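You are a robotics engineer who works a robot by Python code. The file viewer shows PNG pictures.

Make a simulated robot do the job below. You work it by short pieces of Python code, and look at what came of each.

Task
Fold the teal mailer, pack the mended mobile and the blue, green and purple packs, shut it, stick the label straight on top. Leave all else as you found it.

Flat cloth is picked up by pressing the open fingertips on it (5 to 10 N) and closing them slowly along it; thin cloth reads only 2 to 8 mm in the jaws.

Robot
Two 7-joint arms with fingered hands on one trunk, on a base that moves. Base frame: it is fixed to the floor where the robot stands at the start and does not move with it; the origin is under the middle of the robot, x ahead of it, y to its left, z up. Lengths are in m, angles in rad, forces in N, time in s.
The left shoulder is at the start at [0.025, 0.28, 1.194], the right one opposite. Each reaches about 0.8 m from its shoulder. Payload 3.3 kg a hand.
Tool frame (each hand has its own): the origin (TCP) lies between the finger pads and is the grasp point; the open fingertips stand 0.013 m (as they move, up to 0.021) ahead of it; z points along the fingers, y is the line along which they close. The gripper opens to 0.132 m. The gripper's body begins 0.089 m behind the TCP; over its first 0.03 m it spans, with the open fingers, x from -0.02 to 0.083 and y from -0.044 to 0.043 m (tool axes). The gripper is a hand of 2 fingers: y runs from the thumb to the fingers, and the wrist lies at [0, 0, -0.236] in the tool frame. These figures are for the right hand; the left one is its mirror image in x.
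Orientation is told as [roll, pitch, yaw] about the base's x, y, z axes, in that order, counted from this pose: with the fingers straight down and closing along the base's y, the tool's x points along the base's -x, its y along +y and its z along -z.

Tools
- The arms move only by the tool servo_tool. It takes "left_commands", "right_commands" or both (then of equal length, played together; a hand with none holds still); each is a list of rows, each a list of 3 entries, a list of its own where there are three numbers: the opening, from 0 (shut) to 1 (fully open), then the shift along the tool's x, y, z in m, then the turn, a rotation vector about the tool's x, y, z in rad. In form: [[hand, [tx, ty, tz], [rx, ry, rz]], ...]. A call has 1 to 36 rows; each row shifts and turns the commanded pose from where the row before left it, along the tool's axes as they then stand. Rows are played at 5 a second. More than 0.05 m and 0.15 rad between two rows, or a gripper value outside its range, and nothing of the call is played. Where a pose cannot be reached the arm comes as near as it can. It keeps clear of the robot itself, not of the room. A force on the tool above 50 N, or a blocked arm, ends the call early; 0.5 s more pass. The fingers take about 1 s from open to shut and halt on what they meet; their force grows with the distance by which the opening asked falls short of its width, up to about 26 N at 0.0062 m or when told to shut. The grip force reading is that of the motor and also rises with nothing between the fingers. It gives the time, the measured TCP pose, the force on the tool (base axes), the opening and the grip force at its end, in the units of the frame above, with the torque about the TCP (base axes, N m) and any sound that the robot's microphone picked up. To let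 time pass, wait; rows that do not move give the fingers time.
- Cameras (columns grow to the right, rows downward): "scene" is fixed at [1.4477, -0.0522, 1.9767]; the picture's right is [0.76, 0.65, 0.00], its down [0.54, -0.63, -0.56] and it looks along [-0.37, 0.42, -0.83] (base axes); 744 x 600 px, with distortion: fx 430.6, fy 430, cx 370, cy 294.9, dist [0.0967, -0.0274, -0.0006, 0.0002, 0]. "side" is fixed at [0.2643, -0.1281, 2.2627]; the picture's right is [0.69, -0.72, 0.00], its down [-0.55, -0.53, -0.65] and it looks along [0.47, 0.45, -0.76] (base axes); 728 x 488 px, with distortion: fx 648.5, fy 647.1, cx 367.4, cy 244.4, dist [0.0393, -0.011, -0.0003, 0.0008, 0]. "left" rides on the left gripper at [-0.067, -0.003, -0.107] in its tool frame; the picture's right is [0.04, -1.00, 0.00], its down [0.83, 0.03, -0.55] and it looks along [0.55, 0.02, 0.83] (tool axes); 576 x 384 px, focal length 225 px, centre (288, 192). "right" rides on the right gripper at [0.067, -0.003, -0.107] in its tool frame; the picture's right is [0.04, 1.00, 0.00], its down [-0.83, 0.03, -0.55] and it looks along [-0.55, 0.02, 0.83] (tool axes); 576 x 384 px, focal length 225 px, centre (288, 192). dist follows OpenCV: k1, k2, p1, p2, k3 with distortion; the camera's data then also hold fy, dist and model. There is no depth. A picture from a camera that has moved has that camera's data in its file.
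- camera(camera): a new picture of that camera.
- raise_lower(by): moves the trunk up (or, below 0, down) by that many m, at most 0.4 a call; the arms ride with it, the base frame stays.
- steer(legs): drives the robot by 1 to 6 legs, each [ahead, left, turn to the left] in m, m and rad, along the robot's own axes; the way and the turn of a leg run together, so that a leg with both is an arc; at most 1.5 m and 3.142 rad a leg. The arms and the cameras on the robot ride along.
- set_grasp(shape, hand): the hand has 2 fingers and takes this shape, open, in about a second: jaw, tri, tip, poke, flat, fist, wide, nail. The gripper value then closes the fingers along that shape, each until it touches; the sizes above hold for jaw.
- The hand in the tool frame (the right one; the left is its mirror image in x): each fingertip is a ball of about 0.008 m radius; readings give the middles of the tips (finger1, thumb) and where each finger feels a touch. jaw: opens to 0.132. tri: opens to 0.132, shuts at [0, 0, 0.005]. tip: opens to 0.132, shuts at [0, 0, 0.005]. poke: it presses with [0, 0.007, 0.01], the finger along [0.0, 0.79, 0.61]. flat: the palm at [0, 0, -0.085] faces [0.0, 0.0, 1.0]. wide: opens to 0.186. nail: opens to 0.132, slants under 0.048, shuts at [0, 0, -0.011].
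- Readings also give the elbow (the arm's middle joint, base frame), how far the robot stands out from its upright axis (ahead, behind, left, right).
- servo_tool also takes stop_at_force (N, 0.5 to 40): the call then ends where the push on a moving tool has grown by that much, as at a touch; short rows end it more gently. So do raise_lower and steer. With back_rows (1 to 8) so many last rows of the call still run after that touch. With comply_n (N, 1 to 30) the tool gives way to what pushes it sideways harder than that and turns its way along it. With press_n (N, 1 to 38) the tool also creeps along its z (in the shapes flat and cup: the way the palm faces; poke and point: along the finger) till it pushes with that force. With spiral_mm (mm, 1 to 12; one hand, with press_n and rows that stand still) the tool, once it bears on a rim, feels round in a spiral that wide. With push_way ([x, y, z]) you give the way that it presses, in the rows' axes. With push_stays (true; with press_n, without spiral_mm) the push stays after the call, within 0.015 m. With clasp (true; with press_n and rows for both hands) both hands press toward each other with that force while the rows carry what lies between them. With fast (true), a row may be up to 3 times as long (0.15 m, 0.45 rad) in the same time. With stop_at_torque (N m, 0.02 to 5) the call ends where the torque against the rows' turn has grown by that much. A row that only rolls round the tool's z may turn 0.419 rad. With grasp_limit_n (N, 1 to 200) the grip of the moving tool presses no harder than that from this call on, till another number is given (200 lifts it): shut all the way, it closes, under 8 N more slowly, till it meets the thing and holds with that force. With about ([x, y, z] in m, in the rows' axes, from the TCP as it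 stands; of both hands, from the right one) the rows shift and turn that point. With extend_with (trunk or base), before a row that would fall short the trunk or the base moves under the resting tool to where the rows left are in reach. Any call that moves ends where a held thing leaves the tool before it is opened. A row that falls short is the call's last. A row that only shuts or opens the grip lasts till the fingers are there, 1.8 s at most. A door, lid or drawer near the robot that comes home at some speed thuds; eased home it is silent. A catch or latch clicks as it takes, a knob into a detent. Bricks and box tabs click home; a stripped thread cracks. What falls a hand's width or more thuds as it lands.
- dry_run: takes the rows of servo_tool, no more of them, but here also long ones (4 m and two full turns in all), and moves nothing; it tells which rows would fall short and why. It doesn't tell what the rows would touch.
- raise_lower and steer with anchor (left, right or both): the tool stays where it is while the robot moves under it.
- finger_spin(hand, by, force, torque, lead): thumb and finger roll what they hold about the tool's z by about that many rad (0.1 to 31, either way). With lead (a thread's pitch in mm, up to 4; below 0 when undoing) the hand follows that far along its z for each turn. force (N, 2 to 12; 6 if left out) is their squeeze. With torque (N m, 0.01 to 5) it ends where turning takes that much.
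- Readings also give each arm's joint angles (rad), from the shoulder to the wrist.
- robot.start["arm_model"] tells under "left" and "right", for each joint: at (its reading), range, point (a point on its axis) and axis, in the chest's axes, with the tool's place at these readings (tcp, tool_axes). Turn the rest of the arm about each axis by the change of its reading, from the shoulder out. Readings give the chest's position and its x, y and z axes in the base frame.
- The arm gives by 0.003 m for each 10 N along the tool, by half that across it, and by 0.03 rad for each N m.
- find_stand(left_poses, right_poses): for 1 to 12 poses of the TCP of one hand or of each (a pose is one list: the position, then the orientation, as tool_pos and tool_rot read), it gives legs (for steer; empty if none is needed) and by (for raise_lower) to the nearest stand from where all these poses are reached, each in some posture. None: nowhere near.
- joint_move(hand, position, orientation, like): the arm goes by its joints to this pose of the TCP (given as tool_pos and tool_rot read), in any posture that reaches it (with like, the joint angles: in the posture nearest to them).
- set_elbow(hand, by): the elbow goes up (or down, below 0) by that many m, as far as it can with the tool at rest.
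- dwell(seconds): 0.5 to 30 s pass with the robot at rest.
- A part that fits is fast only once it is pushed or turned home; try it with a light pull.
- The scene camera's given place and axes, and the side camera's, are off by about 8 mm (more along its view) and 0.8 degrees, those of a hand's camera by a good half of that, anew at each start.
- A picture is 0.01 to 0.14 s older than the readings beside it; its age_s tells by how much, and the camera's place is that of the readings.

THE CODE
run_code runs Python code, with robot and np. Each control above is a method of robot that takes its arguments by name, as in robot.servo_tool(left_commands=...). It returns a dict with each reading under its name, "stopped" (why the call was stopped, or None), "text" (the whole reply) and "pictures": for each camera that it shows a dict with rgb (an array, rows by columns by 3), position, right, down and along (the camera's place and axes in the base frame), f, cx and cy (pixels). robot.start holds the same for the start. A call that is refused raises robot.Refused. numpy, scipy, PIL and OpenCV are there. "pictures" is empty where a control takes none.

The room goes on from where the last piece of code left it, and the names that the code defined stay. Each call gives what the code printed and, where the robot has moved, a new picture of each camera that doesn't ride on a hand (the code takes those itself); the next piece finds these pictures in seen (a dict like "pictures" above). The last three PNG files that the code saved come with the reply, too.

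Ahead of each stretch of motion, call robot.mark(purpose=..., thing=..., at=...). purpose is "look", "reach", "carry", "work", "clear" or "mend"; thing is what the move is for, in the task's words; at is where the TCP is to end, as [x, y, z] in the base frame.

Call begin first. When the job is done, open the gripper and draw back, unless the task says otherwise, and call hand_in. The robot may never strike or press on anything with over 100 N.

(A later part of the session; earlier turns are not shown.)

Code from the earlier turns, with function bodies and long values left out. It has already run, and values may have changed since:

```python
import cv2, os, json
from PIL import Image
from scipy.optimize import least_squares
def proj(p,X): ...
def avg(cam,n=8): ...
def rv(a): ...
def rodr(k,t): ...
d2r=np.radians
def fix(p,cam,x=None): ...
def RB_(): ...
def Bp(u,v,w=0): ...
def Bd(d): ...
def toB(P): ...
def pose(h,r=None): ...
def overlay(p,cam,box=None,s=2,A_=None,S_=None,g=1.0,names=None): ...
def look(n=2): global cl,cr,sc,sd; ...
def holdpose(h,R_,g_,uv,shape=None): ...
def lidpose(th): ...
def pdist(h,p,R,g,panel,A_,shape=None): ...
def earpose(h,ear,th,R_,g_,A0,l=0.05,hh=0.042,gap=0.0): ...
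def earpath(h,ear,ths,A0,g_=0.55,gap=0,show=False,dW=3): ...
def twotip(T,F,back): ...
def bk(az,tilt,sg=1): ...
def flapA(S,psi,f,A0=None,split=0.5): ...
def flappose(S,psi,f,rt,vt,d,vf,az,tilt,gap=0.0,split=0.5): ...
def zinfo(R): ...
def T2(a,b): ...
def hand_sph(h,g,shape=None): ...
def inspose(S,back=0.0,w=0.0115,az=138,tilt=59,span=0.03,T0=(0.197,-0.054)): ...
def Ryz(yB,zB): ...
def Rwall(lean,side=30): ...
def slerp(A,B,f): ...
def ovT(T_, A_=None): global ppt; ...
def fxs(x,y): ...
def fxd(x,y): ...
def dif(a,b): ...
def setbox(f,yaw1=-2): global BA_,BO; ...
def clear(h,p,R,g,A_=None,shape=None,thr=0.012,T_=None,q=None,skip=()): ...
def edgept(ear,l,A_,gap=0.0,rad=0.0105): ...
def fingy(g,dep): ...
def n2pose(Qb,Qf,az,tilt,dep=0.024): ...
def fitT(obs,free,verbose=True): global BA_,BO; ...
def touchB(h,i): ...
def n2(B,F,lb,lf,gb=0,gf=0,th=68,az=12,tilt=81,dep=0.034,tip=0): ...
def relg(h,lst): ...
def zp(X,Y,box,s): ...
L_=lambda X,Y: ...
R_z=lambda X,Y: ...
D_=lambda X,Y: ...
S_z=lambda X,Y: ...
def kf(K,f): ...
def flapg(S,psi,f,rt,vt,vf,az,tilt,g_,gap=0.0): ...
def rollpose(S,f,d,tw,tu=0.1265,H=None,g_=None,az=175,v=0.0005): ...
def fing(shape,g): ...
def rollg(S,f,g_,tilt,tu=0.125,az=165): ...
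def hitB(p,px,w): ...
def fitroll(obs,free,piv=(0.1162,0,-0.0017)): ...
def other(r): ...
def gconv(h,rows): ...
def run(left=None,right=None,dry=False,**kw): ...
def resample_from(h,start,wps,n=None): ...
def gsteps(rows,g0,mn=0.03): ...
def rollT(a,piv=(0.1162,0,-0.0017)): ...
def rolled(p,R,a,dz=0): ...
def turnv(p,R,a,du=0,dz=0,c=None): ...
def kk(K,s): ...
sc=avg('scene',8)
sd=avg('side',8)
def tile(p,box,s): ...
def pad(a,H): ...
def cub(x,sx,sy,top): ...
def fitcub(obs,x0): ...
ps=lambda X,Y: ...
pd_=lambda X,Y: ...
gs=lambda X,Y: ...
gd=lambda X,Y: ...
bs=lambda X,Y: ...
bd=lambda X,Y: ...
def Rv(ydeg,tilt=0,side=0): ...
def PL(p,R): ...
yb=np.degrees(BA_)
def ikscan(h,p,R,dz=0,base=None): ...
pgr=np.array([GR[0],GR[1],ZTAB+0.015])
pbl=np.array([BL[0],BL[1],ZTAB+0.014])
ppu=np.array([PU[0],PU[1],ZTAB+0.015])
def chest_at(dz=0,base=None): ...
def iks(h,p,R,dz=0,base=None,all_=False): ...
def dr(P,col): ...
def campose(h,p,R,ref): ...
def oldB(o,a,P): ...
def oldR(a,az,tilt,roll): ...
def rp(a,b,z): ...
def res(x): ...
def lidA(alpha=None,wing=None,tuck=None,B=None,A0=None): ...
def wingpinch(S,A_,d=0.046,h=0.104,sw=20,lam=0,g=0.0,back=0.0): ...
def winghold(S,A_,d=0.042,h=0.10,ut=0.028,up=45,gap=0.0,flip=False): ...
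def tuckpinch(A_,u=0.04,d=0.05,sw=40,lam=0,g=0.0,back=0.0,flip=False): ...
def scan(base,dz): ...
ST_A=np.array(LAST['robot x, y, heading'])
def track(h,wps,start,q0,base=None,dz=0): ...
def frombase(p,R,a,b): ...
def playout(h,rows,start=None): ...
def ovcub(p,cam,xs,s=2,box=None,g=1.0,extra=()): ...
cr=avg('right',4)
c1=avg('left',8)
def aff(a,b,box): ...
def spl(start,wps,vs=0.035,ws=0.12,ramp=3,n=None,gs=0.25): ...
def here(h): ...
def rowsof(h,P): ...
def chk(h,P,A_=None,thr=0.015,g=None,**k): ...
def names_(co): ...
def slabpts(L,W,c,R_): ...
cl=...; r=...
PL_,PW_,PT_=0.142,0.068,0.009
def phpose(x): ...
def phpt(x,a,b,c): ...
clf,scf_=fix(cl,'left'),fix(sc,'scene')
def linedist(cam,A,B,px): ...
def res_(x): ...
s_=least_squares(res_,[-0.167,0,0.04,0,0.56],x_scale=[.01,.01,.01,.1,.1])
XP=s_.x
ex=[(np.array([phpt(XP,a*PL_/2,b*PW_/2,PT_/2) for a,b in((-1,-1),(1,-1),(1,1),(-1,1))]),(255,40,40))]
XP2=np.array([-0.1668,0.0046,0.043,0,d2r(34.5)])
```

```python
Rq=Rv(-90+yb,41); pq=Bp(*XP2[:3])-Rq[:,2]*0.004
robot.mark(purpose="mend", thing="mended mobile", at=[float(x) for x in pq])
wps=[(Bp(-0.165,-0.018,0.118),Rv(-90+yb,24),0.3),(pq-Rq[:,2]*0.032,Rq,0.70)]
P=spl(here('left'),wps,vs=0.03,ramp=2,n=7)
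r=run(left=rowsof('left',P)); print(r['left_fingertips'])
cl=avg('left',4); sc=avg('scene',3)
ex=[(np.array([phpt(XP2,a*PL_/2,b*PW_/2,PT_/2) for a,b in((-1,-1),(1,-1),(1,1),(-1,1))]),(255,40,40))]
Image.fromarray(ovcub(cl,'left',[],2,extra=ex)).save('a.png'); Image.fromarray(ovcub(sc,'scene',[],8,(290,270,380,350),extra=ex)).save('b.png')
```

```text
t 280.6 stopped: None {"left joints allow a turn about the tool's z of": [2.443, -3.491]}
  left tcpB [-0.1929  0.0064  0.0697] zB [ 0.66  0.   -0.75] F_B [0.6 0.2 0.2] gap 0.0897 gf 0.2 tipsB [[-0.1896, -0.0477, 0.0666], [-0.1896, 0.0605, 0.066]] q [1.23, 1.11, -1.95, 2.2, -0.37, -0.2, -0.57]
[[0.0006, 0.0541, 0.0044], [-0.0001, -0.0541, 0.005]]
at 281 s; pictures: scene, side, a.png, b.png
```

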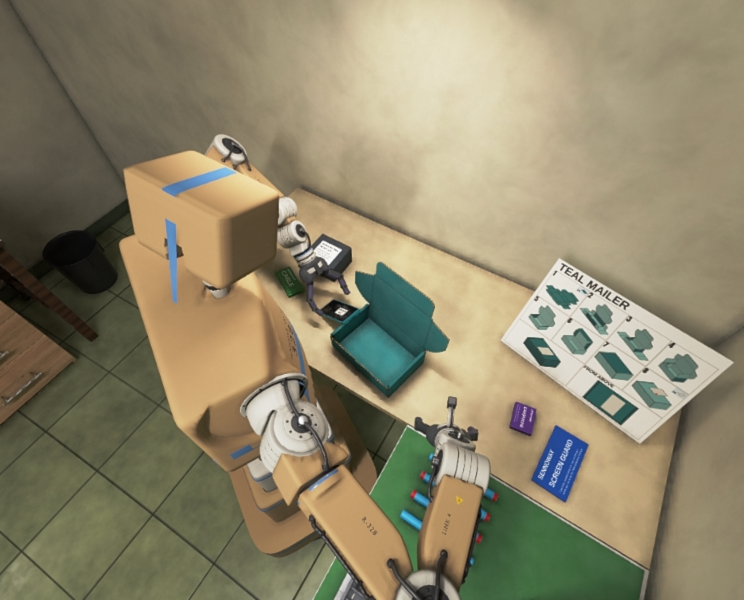

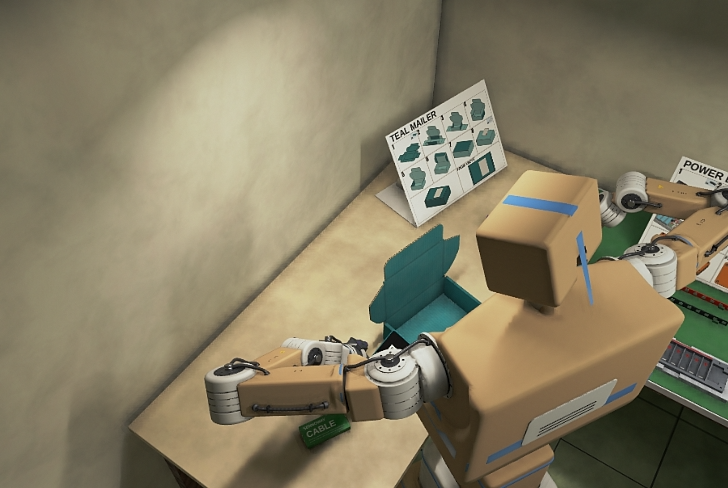

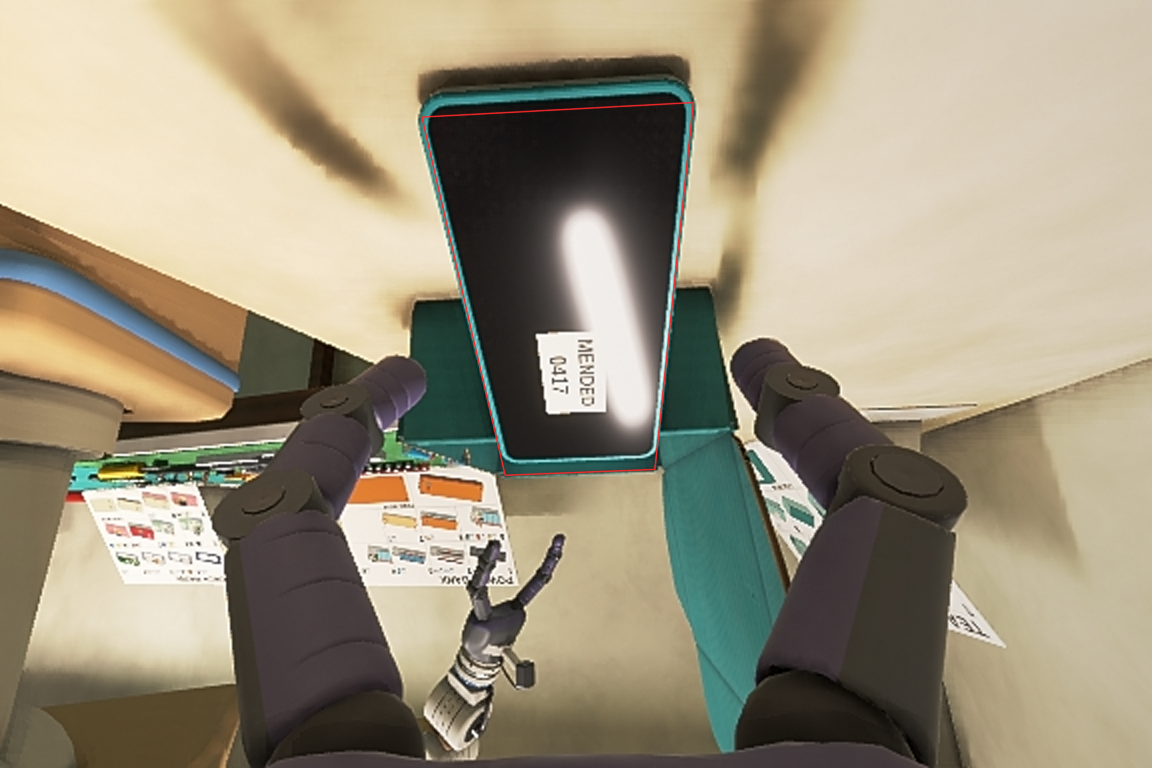

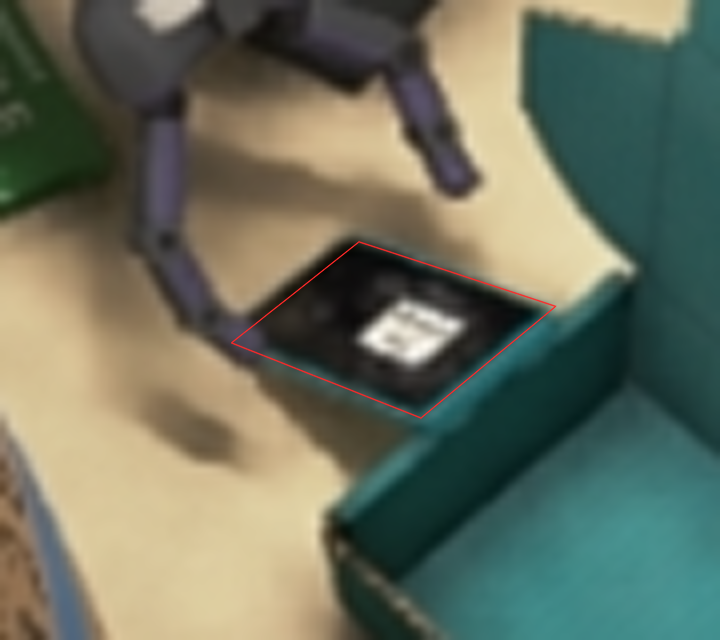

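```python
def edgepts(p,A,B,inward,n=12,w=5):
    # sub-pixel teal-rim -> dark-screen edge along the segment A-B
    im=p['rgb'].astype(np.float32); g=im[...,1]; out=[]
    from scipy.ndimage import map_coordinates
    A,B=np.array(A,float),np.array(B,float); d=(B-A)/np.linalg.norm(B-A); nn=np.array([-d[1],d[0]]); nn*=np.sign(nn@(np.array(inward)-A))
    for t in np.linspace(0,1,n):
        c=A+(B-A)*t; s=np.arange(-w,w,0.1); pr=map_coordinates(g,[c[1]+s*nn[1],c[0]+s*nn[0]],order=1); gr=-np.gradient(np.convolve(pr,np.ones(9)/9,'same')); gr[:8]=0; gr[-8:]=0
        dark=np.where(pr<45)[0]
        if len(dark)<5: continue
        j=dark[0]; gr[:max(j-14,0)]=0; gr[j+5:]=0; out.append(c+s[gr.argmax()]*nn)
    return np.array(out)
def quad(p,segs,mid):
    Ls=[]
    for A,B in segs:
        q=edgepts(p,A,B,mid); vx,vy,x0,y0=cv2.fitLine(q.astype(np.float32),cv2.DIST_HUBER,0,0.01,0.01).ravel(); Ls.append(np.cross([x0,y0,1],[x0+vx,y0+vy,1]))
    C=[np.cross(Ls[i],Ls[(i+1)%4]) for i in range(4)]; return np.array([c[:2]/c[2] for c in C])
Qa=quad(c1,[((255,46),(355,40.5)),((371,65),(357,160)),((330,241.5),(268,242.5)),((243,165),(233,115))],(300,150))
Qb=quad(cl,[((230,53),(330,47.5)),((341.5,70),(327,212)),((318,227),(262,228.5)),((250,215),(217,75))],(280,150))
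print(Qa.round(1),Qb.round(1))
# camera in tool frame
def camtool(p,cam,h):
    q=fix(p,cam); pt,Rt_=pose(h); z=dict(q); z['position']=Rt_.T@(q['position']-pt)
    for k in('right','down','along'): z[k]=Rt_.T@q[k]
    return z
ct=camtool(cl,'left','left'); print(ct['position'].round(4))
def scr(x,L,W): 
    Rp=rv(x[3:6]); return np.array([x[:3]+Rp@np.array([a*L/2,b*W/2,0]) for a,b in((-1,-1),(1,-1),(1,1),(-1,1))]),Rp
def resa(x):
    C,Rp=scr(x,x[6],x[7]); n=Rp[:,2]
    return np.r_[(proj(ct,C)-Qa).ravel(),((np.array([0,0.0287,0.0131])-x[:3])@n+(np.array([0,-0.0367,0.011])-x[:3])@n)*1000]
sa=least_squares(resa,[0,-0.005,0.013,0,-0.17,0,0.138,0.064],x_scale=[.01]*3+[.1]*3+[.01]*2); print(sa.x.round(4),sa.fun.round(2))
sb=least_squares(lambda x:(proj(ct,scr(x,*sa.x[6:])[0])-Qb).ravel(),[0,0,0.035,0,-0.1,0],x_scale=[.01]*3+[.1]*3); print(sb.x.round(4),sb.fun.round(2),np.degrees(sb.x[3:]))
pt,Rt_=pose('left'); print(toB(pt+Rt_@sb.x[:3]).round(4),(RB_().T@Rt_@rv(sb.x[3:])).round(3))
```

```text
[[375.4  38.7]
 [337.6 242.1]
 [257.1 245.1]
 [218.   47.9]] [[342.5  44.7]
 [330.2 227.1]
 [251.6 230.1]
 [211.7  53.1]]
[-0.0727 -0.0023 -0.107 ]
[-0.0052 -0.006   0.0114 -0.0181 -0.1276  0.0069  0.135   0.0643] [-0.19  1.09  0.45 -0.34  0.7   0.29 -0.39 -1.07  0.  ]
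[-0.0033  0.0014  0.0313  0.0144 -0.1197 -0.0163] [ 0.24 -0.56 -2.84  0.58  2.6   0.29 -0.1   0.08] [ 0.8273 -6.8595 -0.9329]
[-0.1748  0.005   0.0439] [[ 0.827  0.021  0.561]
 [ 0.014 -1.     0.015]
 [ 0.562 -0.005 -0.827]]
at 281 s; pictures: none, as the robot has not moved
```

```python
dv=np.array([-0.0035,0.0014,0.0323])
rows=[[0.70,(dv*f).tolist(),[0,0,0]] for f in(0.3,0.35,0.25,0.1)]+[[0.0,[0,0,0],[0,0,0]]]
r=run(left=rows,grasp_limit_n=13); print(r['left_fingertips'],r['left_force'])
cl=avg('left',4); Image.fromarray(ovcub(cl,'left',[],2)).save('a.png')
```

```text
t 284.6 stopped: None {'left_touch': [[-0.0001, 0.0328, 0.0055], [0.0003, -0.0384, 0.0052]], "left joints allow a turn about the tool's z of": [2.443, -3.665]}
  left tcpB [-0.1731  0.006   0.0438] zB [ 0.66 -0.   -0.75] F_B [-0.6 -1.5  0.3] gap 0.0653 gf 13.2 tipsB [[-0.1699, -0.0312, 0.0395], [-0.1701, 0.0509, 0.0408]] q [1.19, 1.0, -2.0, 2.11, -0.28, -0.23, -0.58]
[[-0.0003, 0.0372, 0.0054], [0.0002, -0.0449, 0.0042]] [-0.7, -1.5, 0.3]
at 285 s; pictures: scene, side, a.png
```

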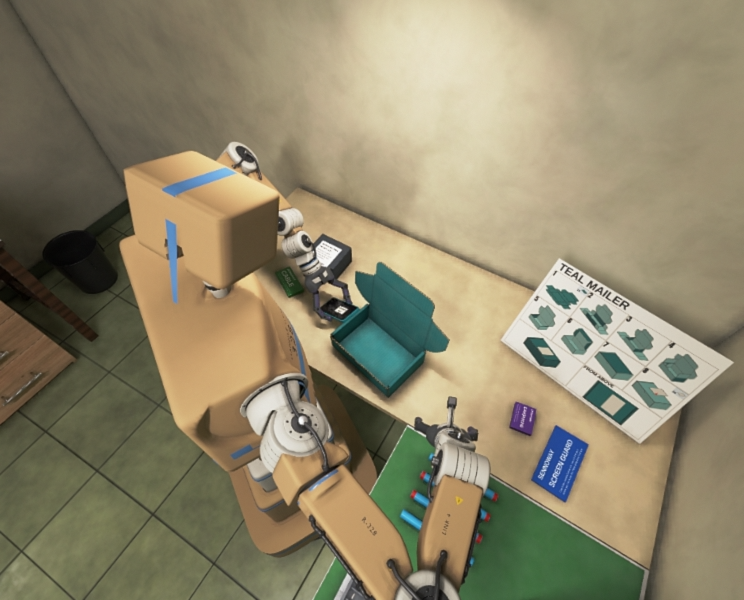

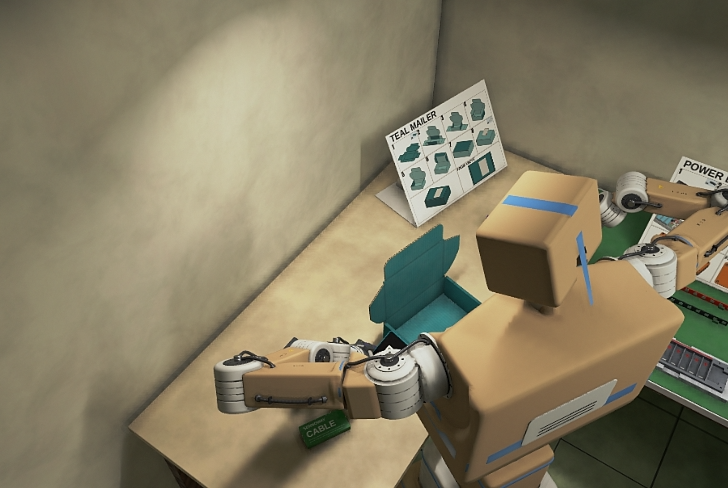

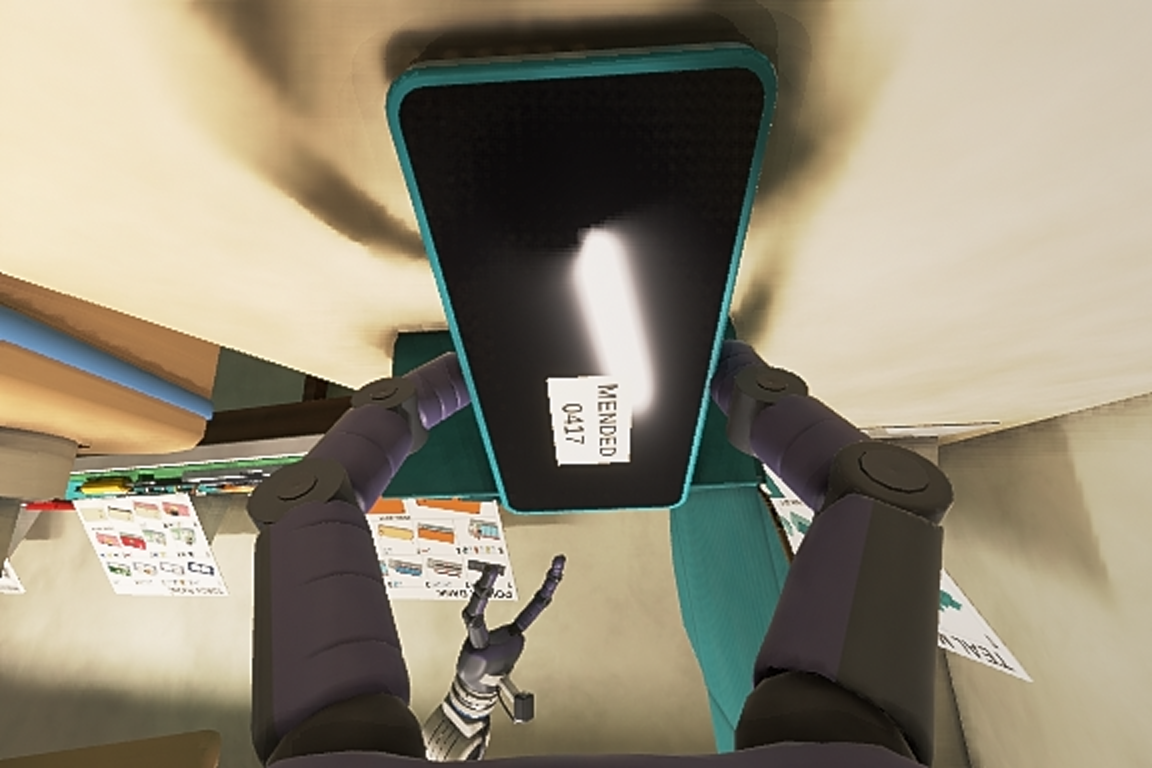

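```python
pbx=Bp(0,-0.002,0.013)
robot.mark(purpose="carry", thing="mended mobile", at=[float(x) for x in pbx])
c0_=cl
pt,Rt_=pose('left')
P=spl(here('left'),[(pt+Bd([-0.004,-0.002,0.022]),Rv(-90+yb,37),0)],vs=0.012,ramp=2)
r=run(left=rowsof('left',P)); print(r['left_fingertips'],r['left_force'])
cl=avg('left',4); Image.fromarray(ovcub(cl,'left',[],2)).save('a.png')
for nm,b in(('tag',(268,182,322,238)),('near L',(185,25,230,70)),('near R',(355,15,395,60))): print(nm,aff(c0_,cl,b))
```

```text
t 285.7 stopped: None {'left_touch': [[-0.0006, 0.0324, 0.0054], [-0.0004, -0.0392, 0.0051]], "left joints allow a turn about the tool's z of": [2.618, -3.491]}
  left tcpB [-0.1755  0.0025  0.0671] zB [ 0.6 -0.  -0.8] F_B [ 0.4 -0.9 -1.3] gap 0.0653 gf 13.0 tipsB [[-0.1725, -0.0347, 0.0626], [-0.1728, 0.0474, 0.0638]] q [1.3, 0.99, -1.97, 2.22, -0.44, -0.31, -0.43]
[[-0.0003, 0.0372, 0.0054], [0.0002, -0.0449, 0.0042]] [0.3, -0.9, -1.3]
tag [0.12  0.819]
near L [ 3.419 -3.444]
near R [  0.228 -10.238]
at 286 s; pictures: scene, side, a.png
```

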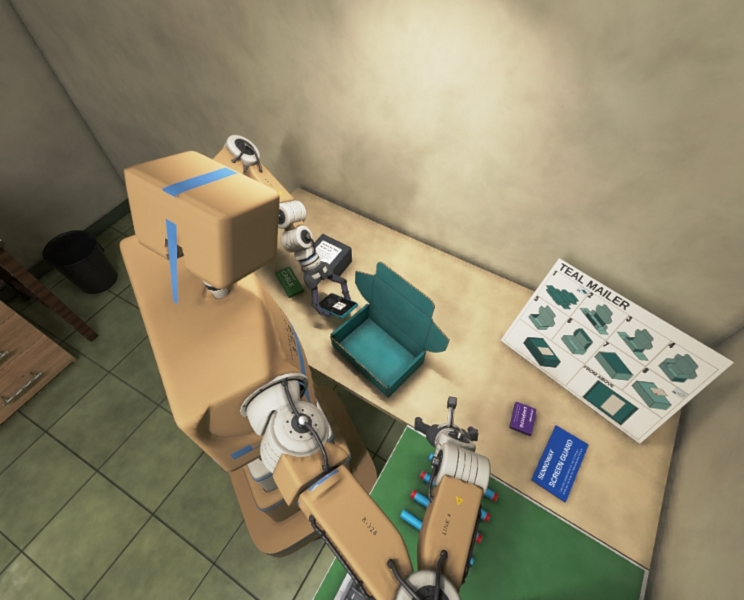

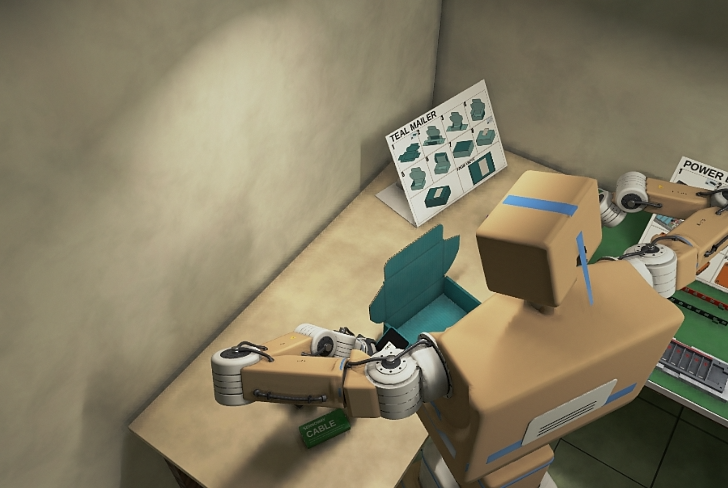

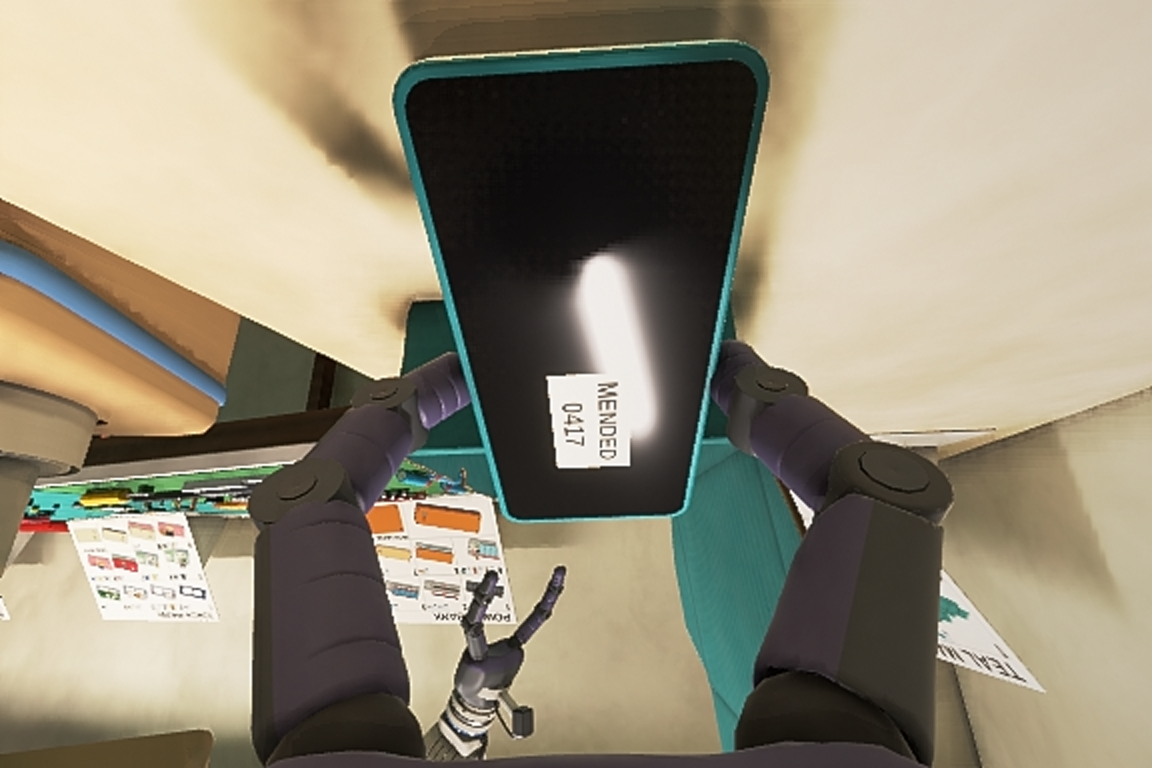

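```python
def phone_in_hand(p,x0):
    C=proj(ct,scr(x0,*sa.x[6:])[0])  # order: matches Qa
    segs=[(C[3]+(C[0]-C[3])*0.15,C[3]+(C[0]-C[3])*0.85),(C[0]+(C[1]-C[0])*0.12,C[0]+(C[1]-C[0])*0.85),(C[1]+(C[2]-C[1])*0.2,C[1]+(C[2]-C[1])*0.8),(C[2]+(C[3]-C[2])*0.15,C[2]+(C[3]-C[2])*0.88)]
    Q=quad(p,segs,C.mean(0)); s=least_squares(lambda x:(proj(ct,scr(x,*sa.x[6:])[0])-Q).ravel(),x0,x_scale=[.01]*3+[.1]*3)
    print(s.x[:3].round(4),np.degrees(s.x[3:]).round(1),np.abs(s.fun).max().round(2)); return s.x
xa=phone_in_hand(c0_,np.array([0.0,-0.004,-0.001,0,-0.12,0])); xa=phone_in_hand(c0_,xa)
xb=phone_in_hand(cl,xa+[0,0,0,0,0.05,0]); xb=phone_in_hand(cl,xb)
Rcur=pose('left')[1]
wps=[(Bp(-0.172,-0.012,0.115),Rv(-90+yb,24),0),(Bp(-0.115,-0.02,0.14),Rv(-90+yb,12),0),(Bp(-0.03,-0.01,0.135),Rv(-90+yb,6),0),(Bp(-0.002,-0.003,0.095),Rv(-90+yb,5),0)]
P=spl(here('left'),wps,vs=0.022,ws=0.07,ramp=3); print(len(P)); chk('left',P,g=0.5,thr=0.015)
run(left=rowsof('left',P+[(pbx,Rv(-90+yb,5),0)]),dry=True)
```

```text
Traceback (most recent call last):
  File "code212", line 6, in <module>
    xa=phone_in_hand(c0_,np.array([0.0,-0.004,-0.001,0,-0.12,0])); xa=phone_in_hand(c0_,xa)
  File "code212", line 4, in phone_in_hand
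    Q=quad(p,segs,C.mean(0)); s=least_squares(lambda x:(proj(ct,scr(x,*sa.x[6:])[0])-Q).ravel(),x0,x_scale=[.01]*3+[.1]*3)
  File "code209", line 15, in quad
    q=edgepts(p,A,B,mid); vx,vy,x0,y0=cv2.fitLine(q.astype(np.float32),cv2.DIST_HUBER,0,0.01,0.01).ravel(); Ls.append(np.cross([x0,y0,1],[x0+vx,y0+vy,1]))
                                      ~~~~~~~~~~~^^^^^^^^^^^^^^^^^^^^^^^^^^^^^^^^^^^^^^^^^^^^^^^^^
cv2.error: OpenCV(4.12.0) /io/opencv/modules/imgproc/src/linefit.cpp:618: error: (-215:Assertion failed) npoints2 >= 0 || npoints3 >= 0 in function 'fitLine'
at 286 s; pictures: none, as the robot has not moved
```

```python
def fitQ(Q,x0):
    s=least_squares(lambda x:(proj(ct,scr(x,*sa.x[6:])[0])-((np.array(Q)+.5)/2-.5)).ravel(),x0,x_scale=[.01]*3+[.1]*3); print(s.x[:3].round(4),np.degrees(s.x[3:]).round(1),np.abs(s.fun).max().round(2)); return s.x
xa=fitQ([(769,67),(683,506),(506,511),(396,87)],np.array([0.0,-0.004,-0.001,0,-0.12,0]))
xb=fitQ([(761,58),(686,513),(505,518),(401,78)],xa)
wps=[(Bp(-0.172,-0.012,0.115),Rv(-90+yb,24),0),(Bp(-0.115,-0.02,0.14),Rv(-90+yb,12),0),(Bp(-0.03,-0.01,0.135),Rv(-90+yb,6),0),(Bp(-0.002,-0.003,0.095),Rv(-90+yb,5),0)]
P=spl(here('left'),wps,vs=0.022,ws=0.07,ramp=3); print(len(P)); chk('left',P,g=0.5,thr=0.015)
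run(left=rowsof('left',P+[(pbx,Rv(-90+yb,5),0)]),dry=True)
```

```text
[-0.0071 -0.0039 -0.0029] [ 0.5 -8.8 -0.1] 1.37
[-0.008  -0.0039 -0.0026] [ 0.7 -5.4 -0.3] 1.54
15
DRY 16 every row is in reach
left fingertips at the last pose, as now bent (base frame): [[1.075, 0.367, 0.827], [1.081, 0.449, 0.827]]
at 286 s; pictures: scene, side
```

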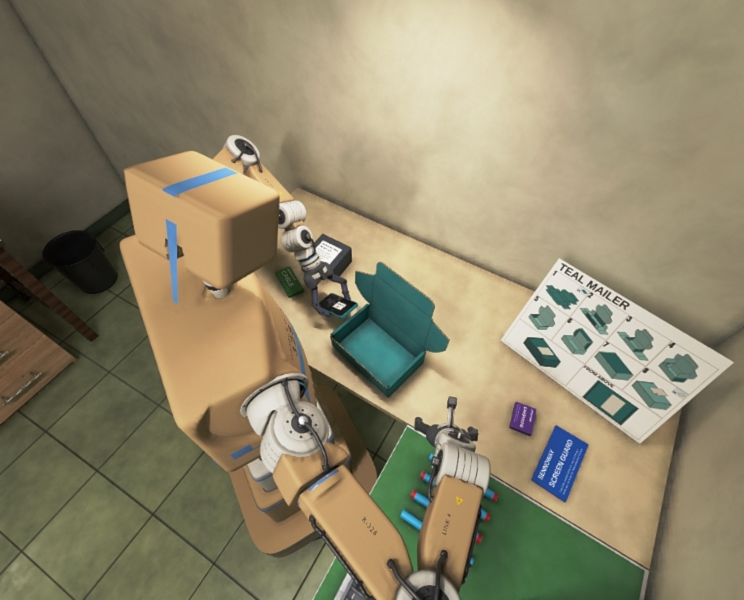

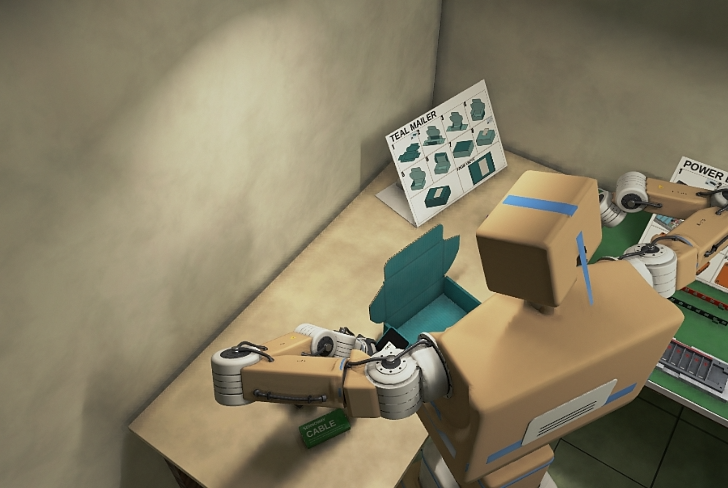

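```python
wps=[(Bp(-0.172,-0.012,0.118),Rv(-90+yb,24),0),(Bp(-0.115,-0.02,0.142),Rv(-90+yb,12),0),(Bp(-0.025,-0.01,0.135),Rv(-90+yb,6),0),(Bp(0.006,-0.003,0.095),Rv(-90+yb,4),0)]
P=spl(here('left'),wps,vs=0.022,ws=0.07,ramp=3)
rr=run(left=rowsof('left',P+[(Bp(0.006,-0.003,0.012),Rv(-90+yb,4),0)]),dry=True)
if 'every row' in rr['text']:
    r=run(left=rowsof('left',P)); print(r['left_fingertips'],r['left_force'])
    cl=avg('left',4); Image.fromarray(overlay(cl,'left',names=['base','F','B'])).save('a.png')
```

```text
DRY 17 every row is in reach
left fingertips at the last pose, as now bent (base frame): [[1.081, 0.365, 0.826], [1.087, 0.447, 0.826]]
t 289.5 stopped: None {'left_touch': [[0.0004, 0.0309, 0.0053], [-0.0001, -0.0397, 0.0054]], "left joints allow a turn about the tool's z of": [0.873, -2.793]}
  left tcpB [ 0.0077 -0.0027  0.0958] zB [ 0.07 -0.   -1.  ] F_B [ 0.7 -0.2 -1.8] gap 0.0653 gf 12.8 tipsB [[0.0078, -0.0399, 0.0905], [0.0082, 0.0422, 0.0915]] q [1.67, -0.24, -1.95, 1.43, -1.12, 0.11, 0.39]
[[-0.0003, 0.0372, 0.0054], [0.0002, -0.0449, 0.0042]] [0.7, -0.3, -1.8]
at 290 s; pictures: scene, side, a.png
```

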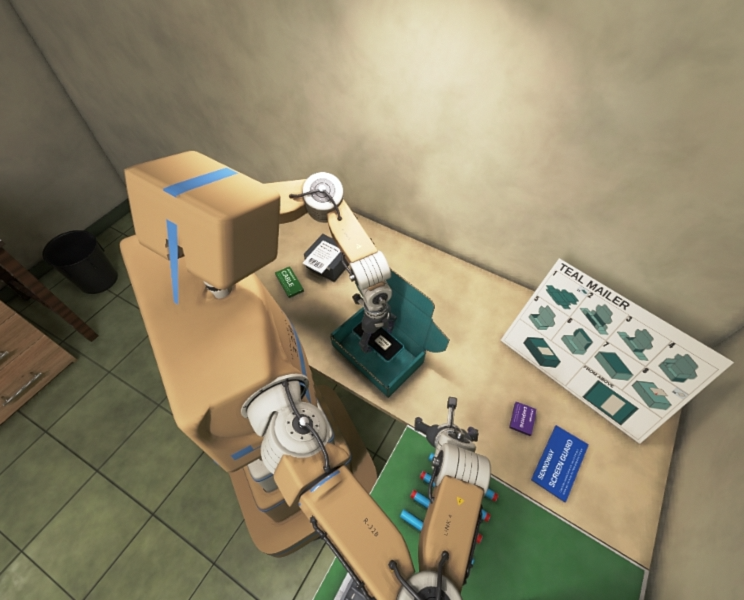

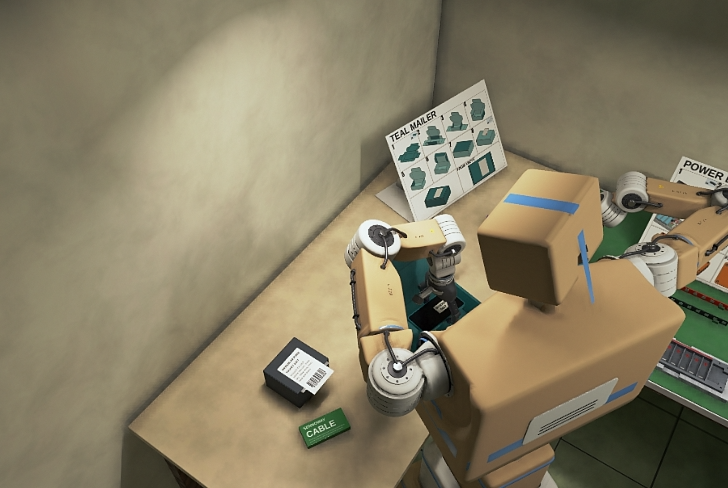

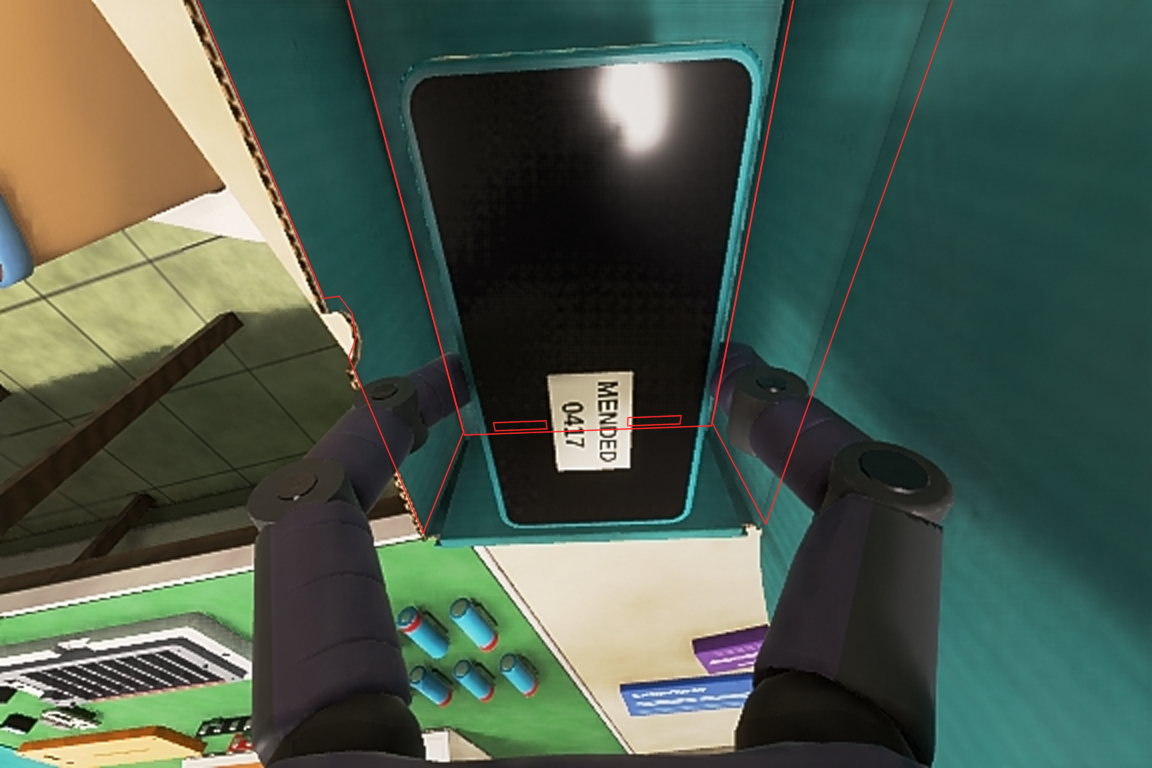

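```python
Rp4=Rv(-90+yb,4)
P=spl(here('left'),[(Bp(0.009,0.001,0.0165),Rp4,0)],vs=0.02,ramp=3); 
chk('left',[(P[-1][0],Rp4,0.62)],thr=0.015)
r=run(left=rowsof('left',P)); print(r['left_fingertips'],r['left_force'])
cl=avg('left',3); Image.fromarray(overlay(cl,'left',names=['base','F','B'])).save('a.png')
```

```text
0 [0.009 0.001 0.016] {'ftip-base': 3, 'f0-base': 9, 'ttip-base': 3, 't0-base': 9, 't2-B': 15, 'ftip-table': 4, 'f0-table': 11, 'ttip-table': 4, 't0-table': 11}
t 291.1 stopped: None {'left_touch': [[-0.002, 0.0322, 0.0062], [0.0, -0.04, 0.0053]], "left joints allow a turn about the tool's z of": [0.0, -3.142]}
  left tcpB [0.0058 0.0009 0.017 ] zB [ 0.06  0.   -1.  ] F_B [1.2 0.9 0.6] gap 0.0652 gf 13.3 tipsB [[0.0065, -0.0356, 0.0115], [0.0063, 0.0458, 0.0129]] q [1.48, -0.3, -2.09, 1.23, -1.01, 0.04, 0.28]
[[0.0004, 0.0365, 0.0055], [0.0002, -0.0449, 0.0042]] [1.3, 0.8, 0.6]
at 291 s; pictures: scene, side, a.png
```

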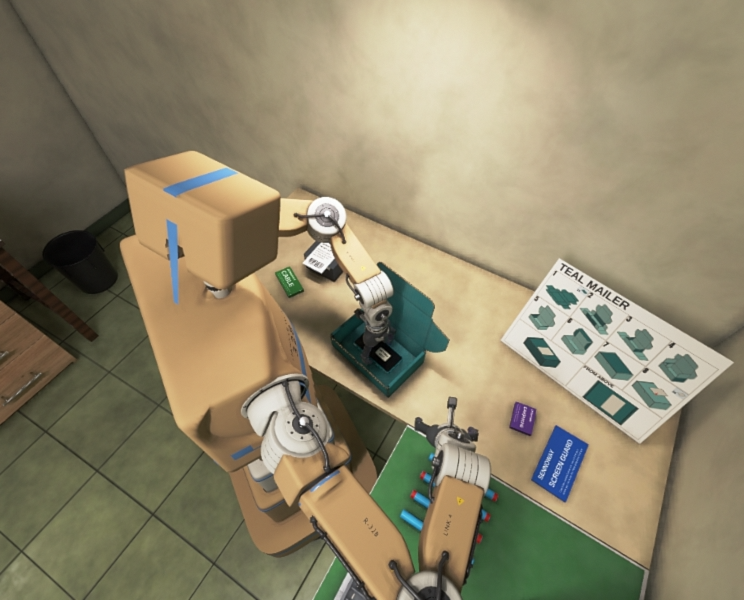

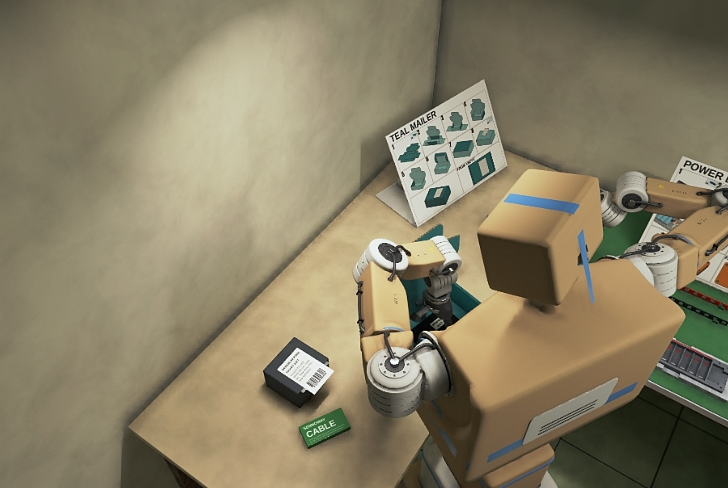

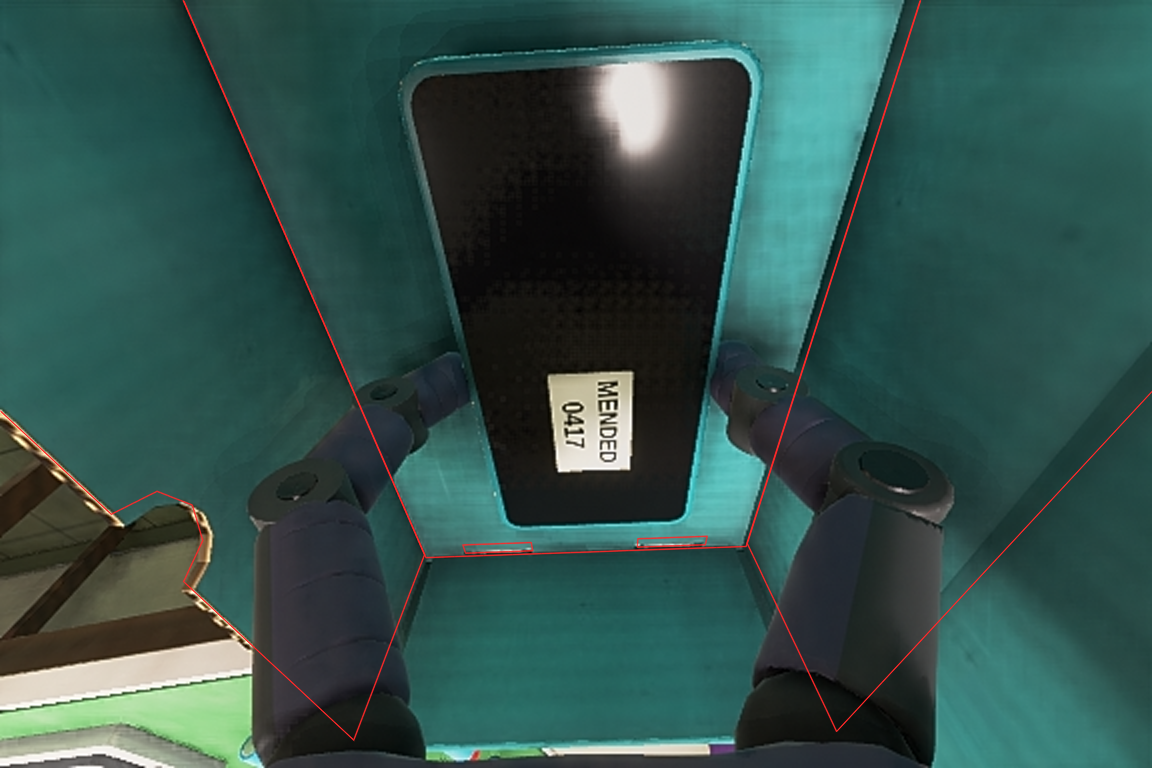

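```python
robot.mark(purpose="clear", thing="mended mobile", at=[float(x) for x in Bp(-0.02,-0.015,0.13)])
r=run(left=[[0.61,[0,0,0],[0,0,0]]]); print(r['left_fingertips'],r['left_force'],r.get('left_touch'),other(r))
cl=avg('left',3); Image.fromarray(overlay(cl,'left',names=['base','F','B'])).save('a.png')
```

```text
t 292.4 stopped: None {'left_mean force': [0.0, 0.78, 0.88], 'left_touch': [[-0.0054, 0.0557, 0.0136], None], 'right_mean force': [-0.07, 0.0, 0.03], "left joints allow a turn about the tool's z of": [0.0, -3.142]}
  left tcpB [0.006  0.0004 0.0169] zB [ 0.06  0.   -1.  ] F_B [0.4 1.4 1. ] gap 0.0872 gf 0.0 tipsB [[0.0057, -0.0522, 0.0109], [0.0063, 0.05, 0.012]] q [1.48, -0.3, -2.09, 1.23, -1.01, 0.04, 0.28]
[[-0.0006, 0.0527, 0.0059], [0.0, -0.0496, 0.005]] [0.5, 1.4, 1.0] [[-0.0054, 0.0557, 0.0136], None] []
at 293 s; pictures: scene, side, a.png
```

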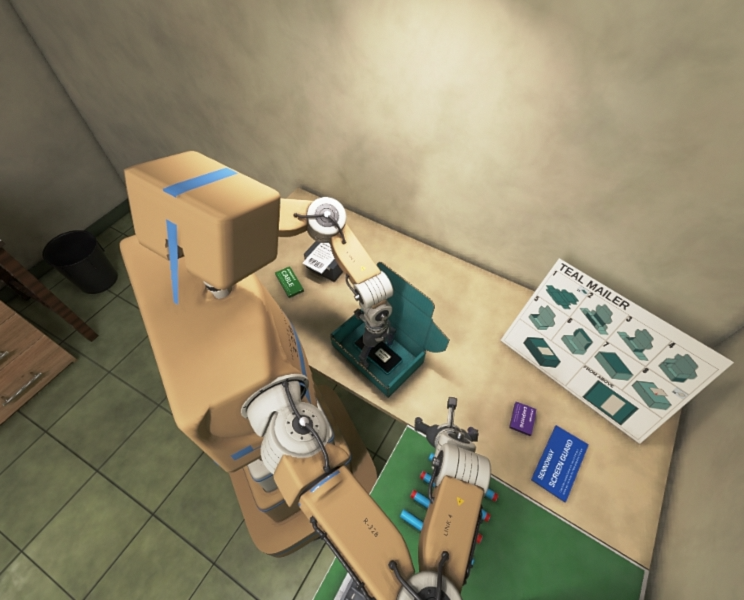

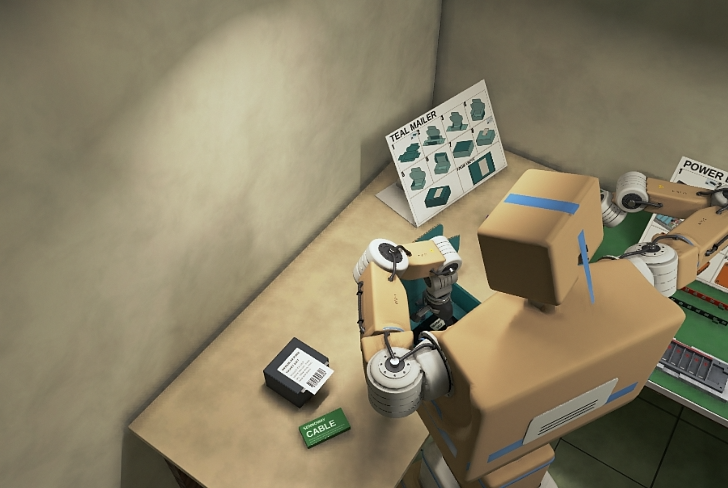

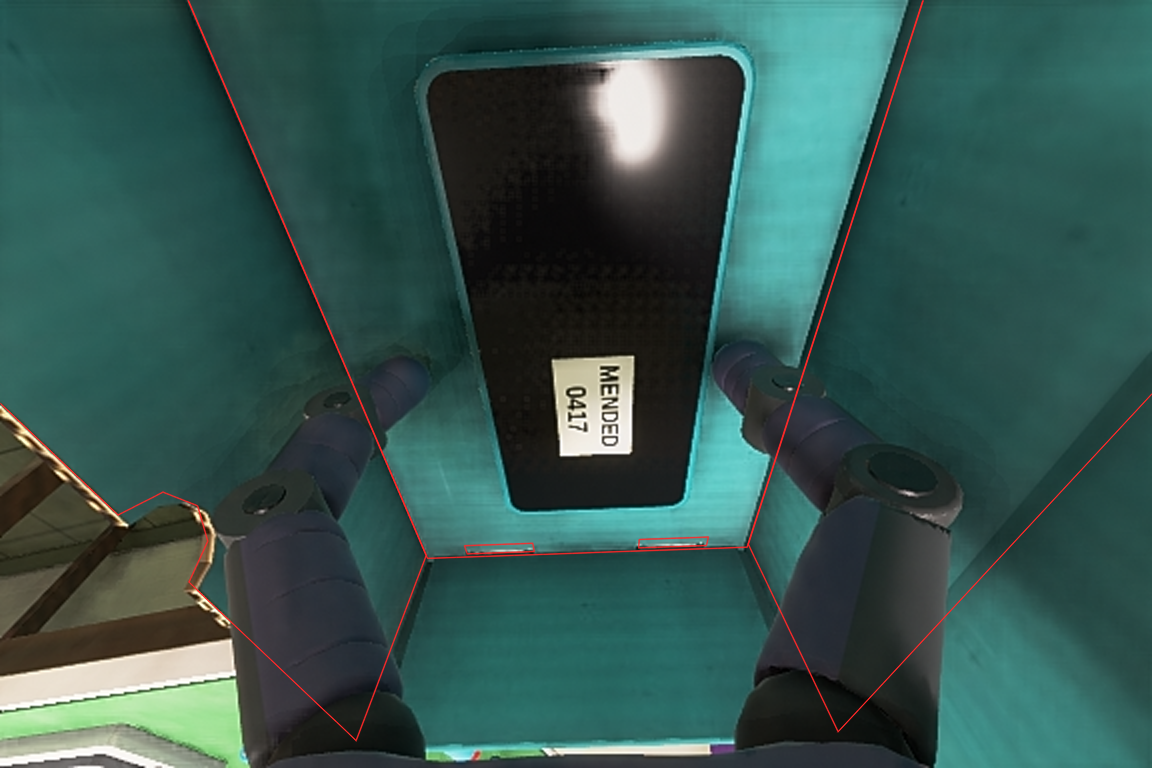

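```python
STB=np.array([0.9452,0.0981,1.217])
Rgr=Rv(-109.1,12); pre_gr=np.array([0.685,0.416,0.955])
pB,RB2=frombase(pre_gr,Rgr,STB,ST_A); print(pB,toB(pB),zinfo(RB2))
Rp4=pose('left')[1]
wps=[(Bp(0.003,-0.001,0.095),Rv(-90+yb,6),0.61),(Bp(-0.06,-0.015,0.135),Rv(-90+yb-4,10),0.61),(Bp(-0.20,-0.012,0.14),Rv(-90+yb-15,12),0.61),(pB,RB2,0.61)]
P=spl(here('left'),wps,vs=0.04,ramp=2); print(len(P)); chk('left',P,thr=0.015)
rowsL=rowsof('left',P); run(left=rowsL,dry=True)
for tl in(10,15,22,30):
    print('blue',tl,iks('right',pbl,Rv(6.2,tl),base=ST_A),'box',iks('right',Bp(0,0.005,0.025),Rv(90+yb,tl),base=ST_A),'pur',iks('right',ppu,Rv(108.4,tl),base=ST_A),'box',iks('right',Bp(0.058,0.005,0.03),Rv(90+yb,tl),base=ST_A))
print('green',iks('left',pgr,Rgr,base=ST_A),[iks('left',Bp(-0.03,0.005,0.032),Rv(-90+yb,t_),base=ST_A) for t_ in(12,18,24)])
```

```text
[0.7571 0.511  0.955 ] [-0.328   0.0827  0.134 ] az -30 tilt 11
13
DRY 13 every row is in reach
left fingertips at the last pose, as now bent (base frame): [[0.728, 0.468, 0.946], [0.786, 0.551, 0.946]]
blue 10 ('m0.46', [0.85, 0.51, 0.6, 0.5, 0.08, -1.33, 0.54]) box ('m0.17', [1.26, 0.2, -1.66, 1.53, -1.23, -0.26, 2.84]) pur ('E7', [1.08, 0.41, 0.33, 0.16, 0.0, -1.39, -0.9]) box ('m0.19', [1.32, 0.39, -1.73, 1.68, -1.17, -0.22, 2.81])
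blue 15 ('m0.55', [0.74, 0.56, 0.67, 0.58, -0.46, -1.3, 0.99]) box ('m0.24', [1.22, 0.29, -1.62, 1.58, -1.17, -0.26, 2.77]) pur ('E23', [0.91, 0.36, 0.46, 0.51, 0.0, -1.63, -0.93]) box ('m0.28', [1.26, 0.47, -1.66, 1.71, -1.12, -0.21, 2.72])
blue 22 ('m0.63', [0.89, 0.39, 1.01, 0.67, 0.65, -1.24, -0.26]) box ('m0.37', [1.13, 0.4, -1.52, 1.62, -1.1, -0.26, 2.63]) pur ('E45', [0.92, 0.39, 0.55, 0.45, 0.0, -1.69, -0.96]) box ('m0.41', [1.19, 0.58, -1.6, 1.73, -1.03, -0.18, 2.6])
blue 30 ('m0.75', [0.88, 0.35, 1.23, 0.78, 0.66, -1.24, -0.46]) box ('m0.50', [1.05, 0.5, -1.47, 1.65, -0.97, -0.19, 2.5]) pur ('E68', [1.06, 0.49, 0.59, 0.12, -0.01, -1.61, -0.99]) box ('m0.54', [1.09, 0.68, -1.52, 1.72, -0.93, -0.1, 2.45])
green ('m0.51', [1.39, 0.94, -1.94, 1.76, -0.96, -0.02, -1.05]) [('m0.26', [1.35, -0.14, -1.81, 1.23, -1.09, -0.11, -0.21]), ('m0.38', [1.28, -0.02, -1.71, 1.33, -1.05, -0.18, -0.29]), ('m0.48', [1.25, 0.07, -1.72, 1.41, -0.93, -0.17, -0.34])]
at 293 s; pictures: scene, side
```

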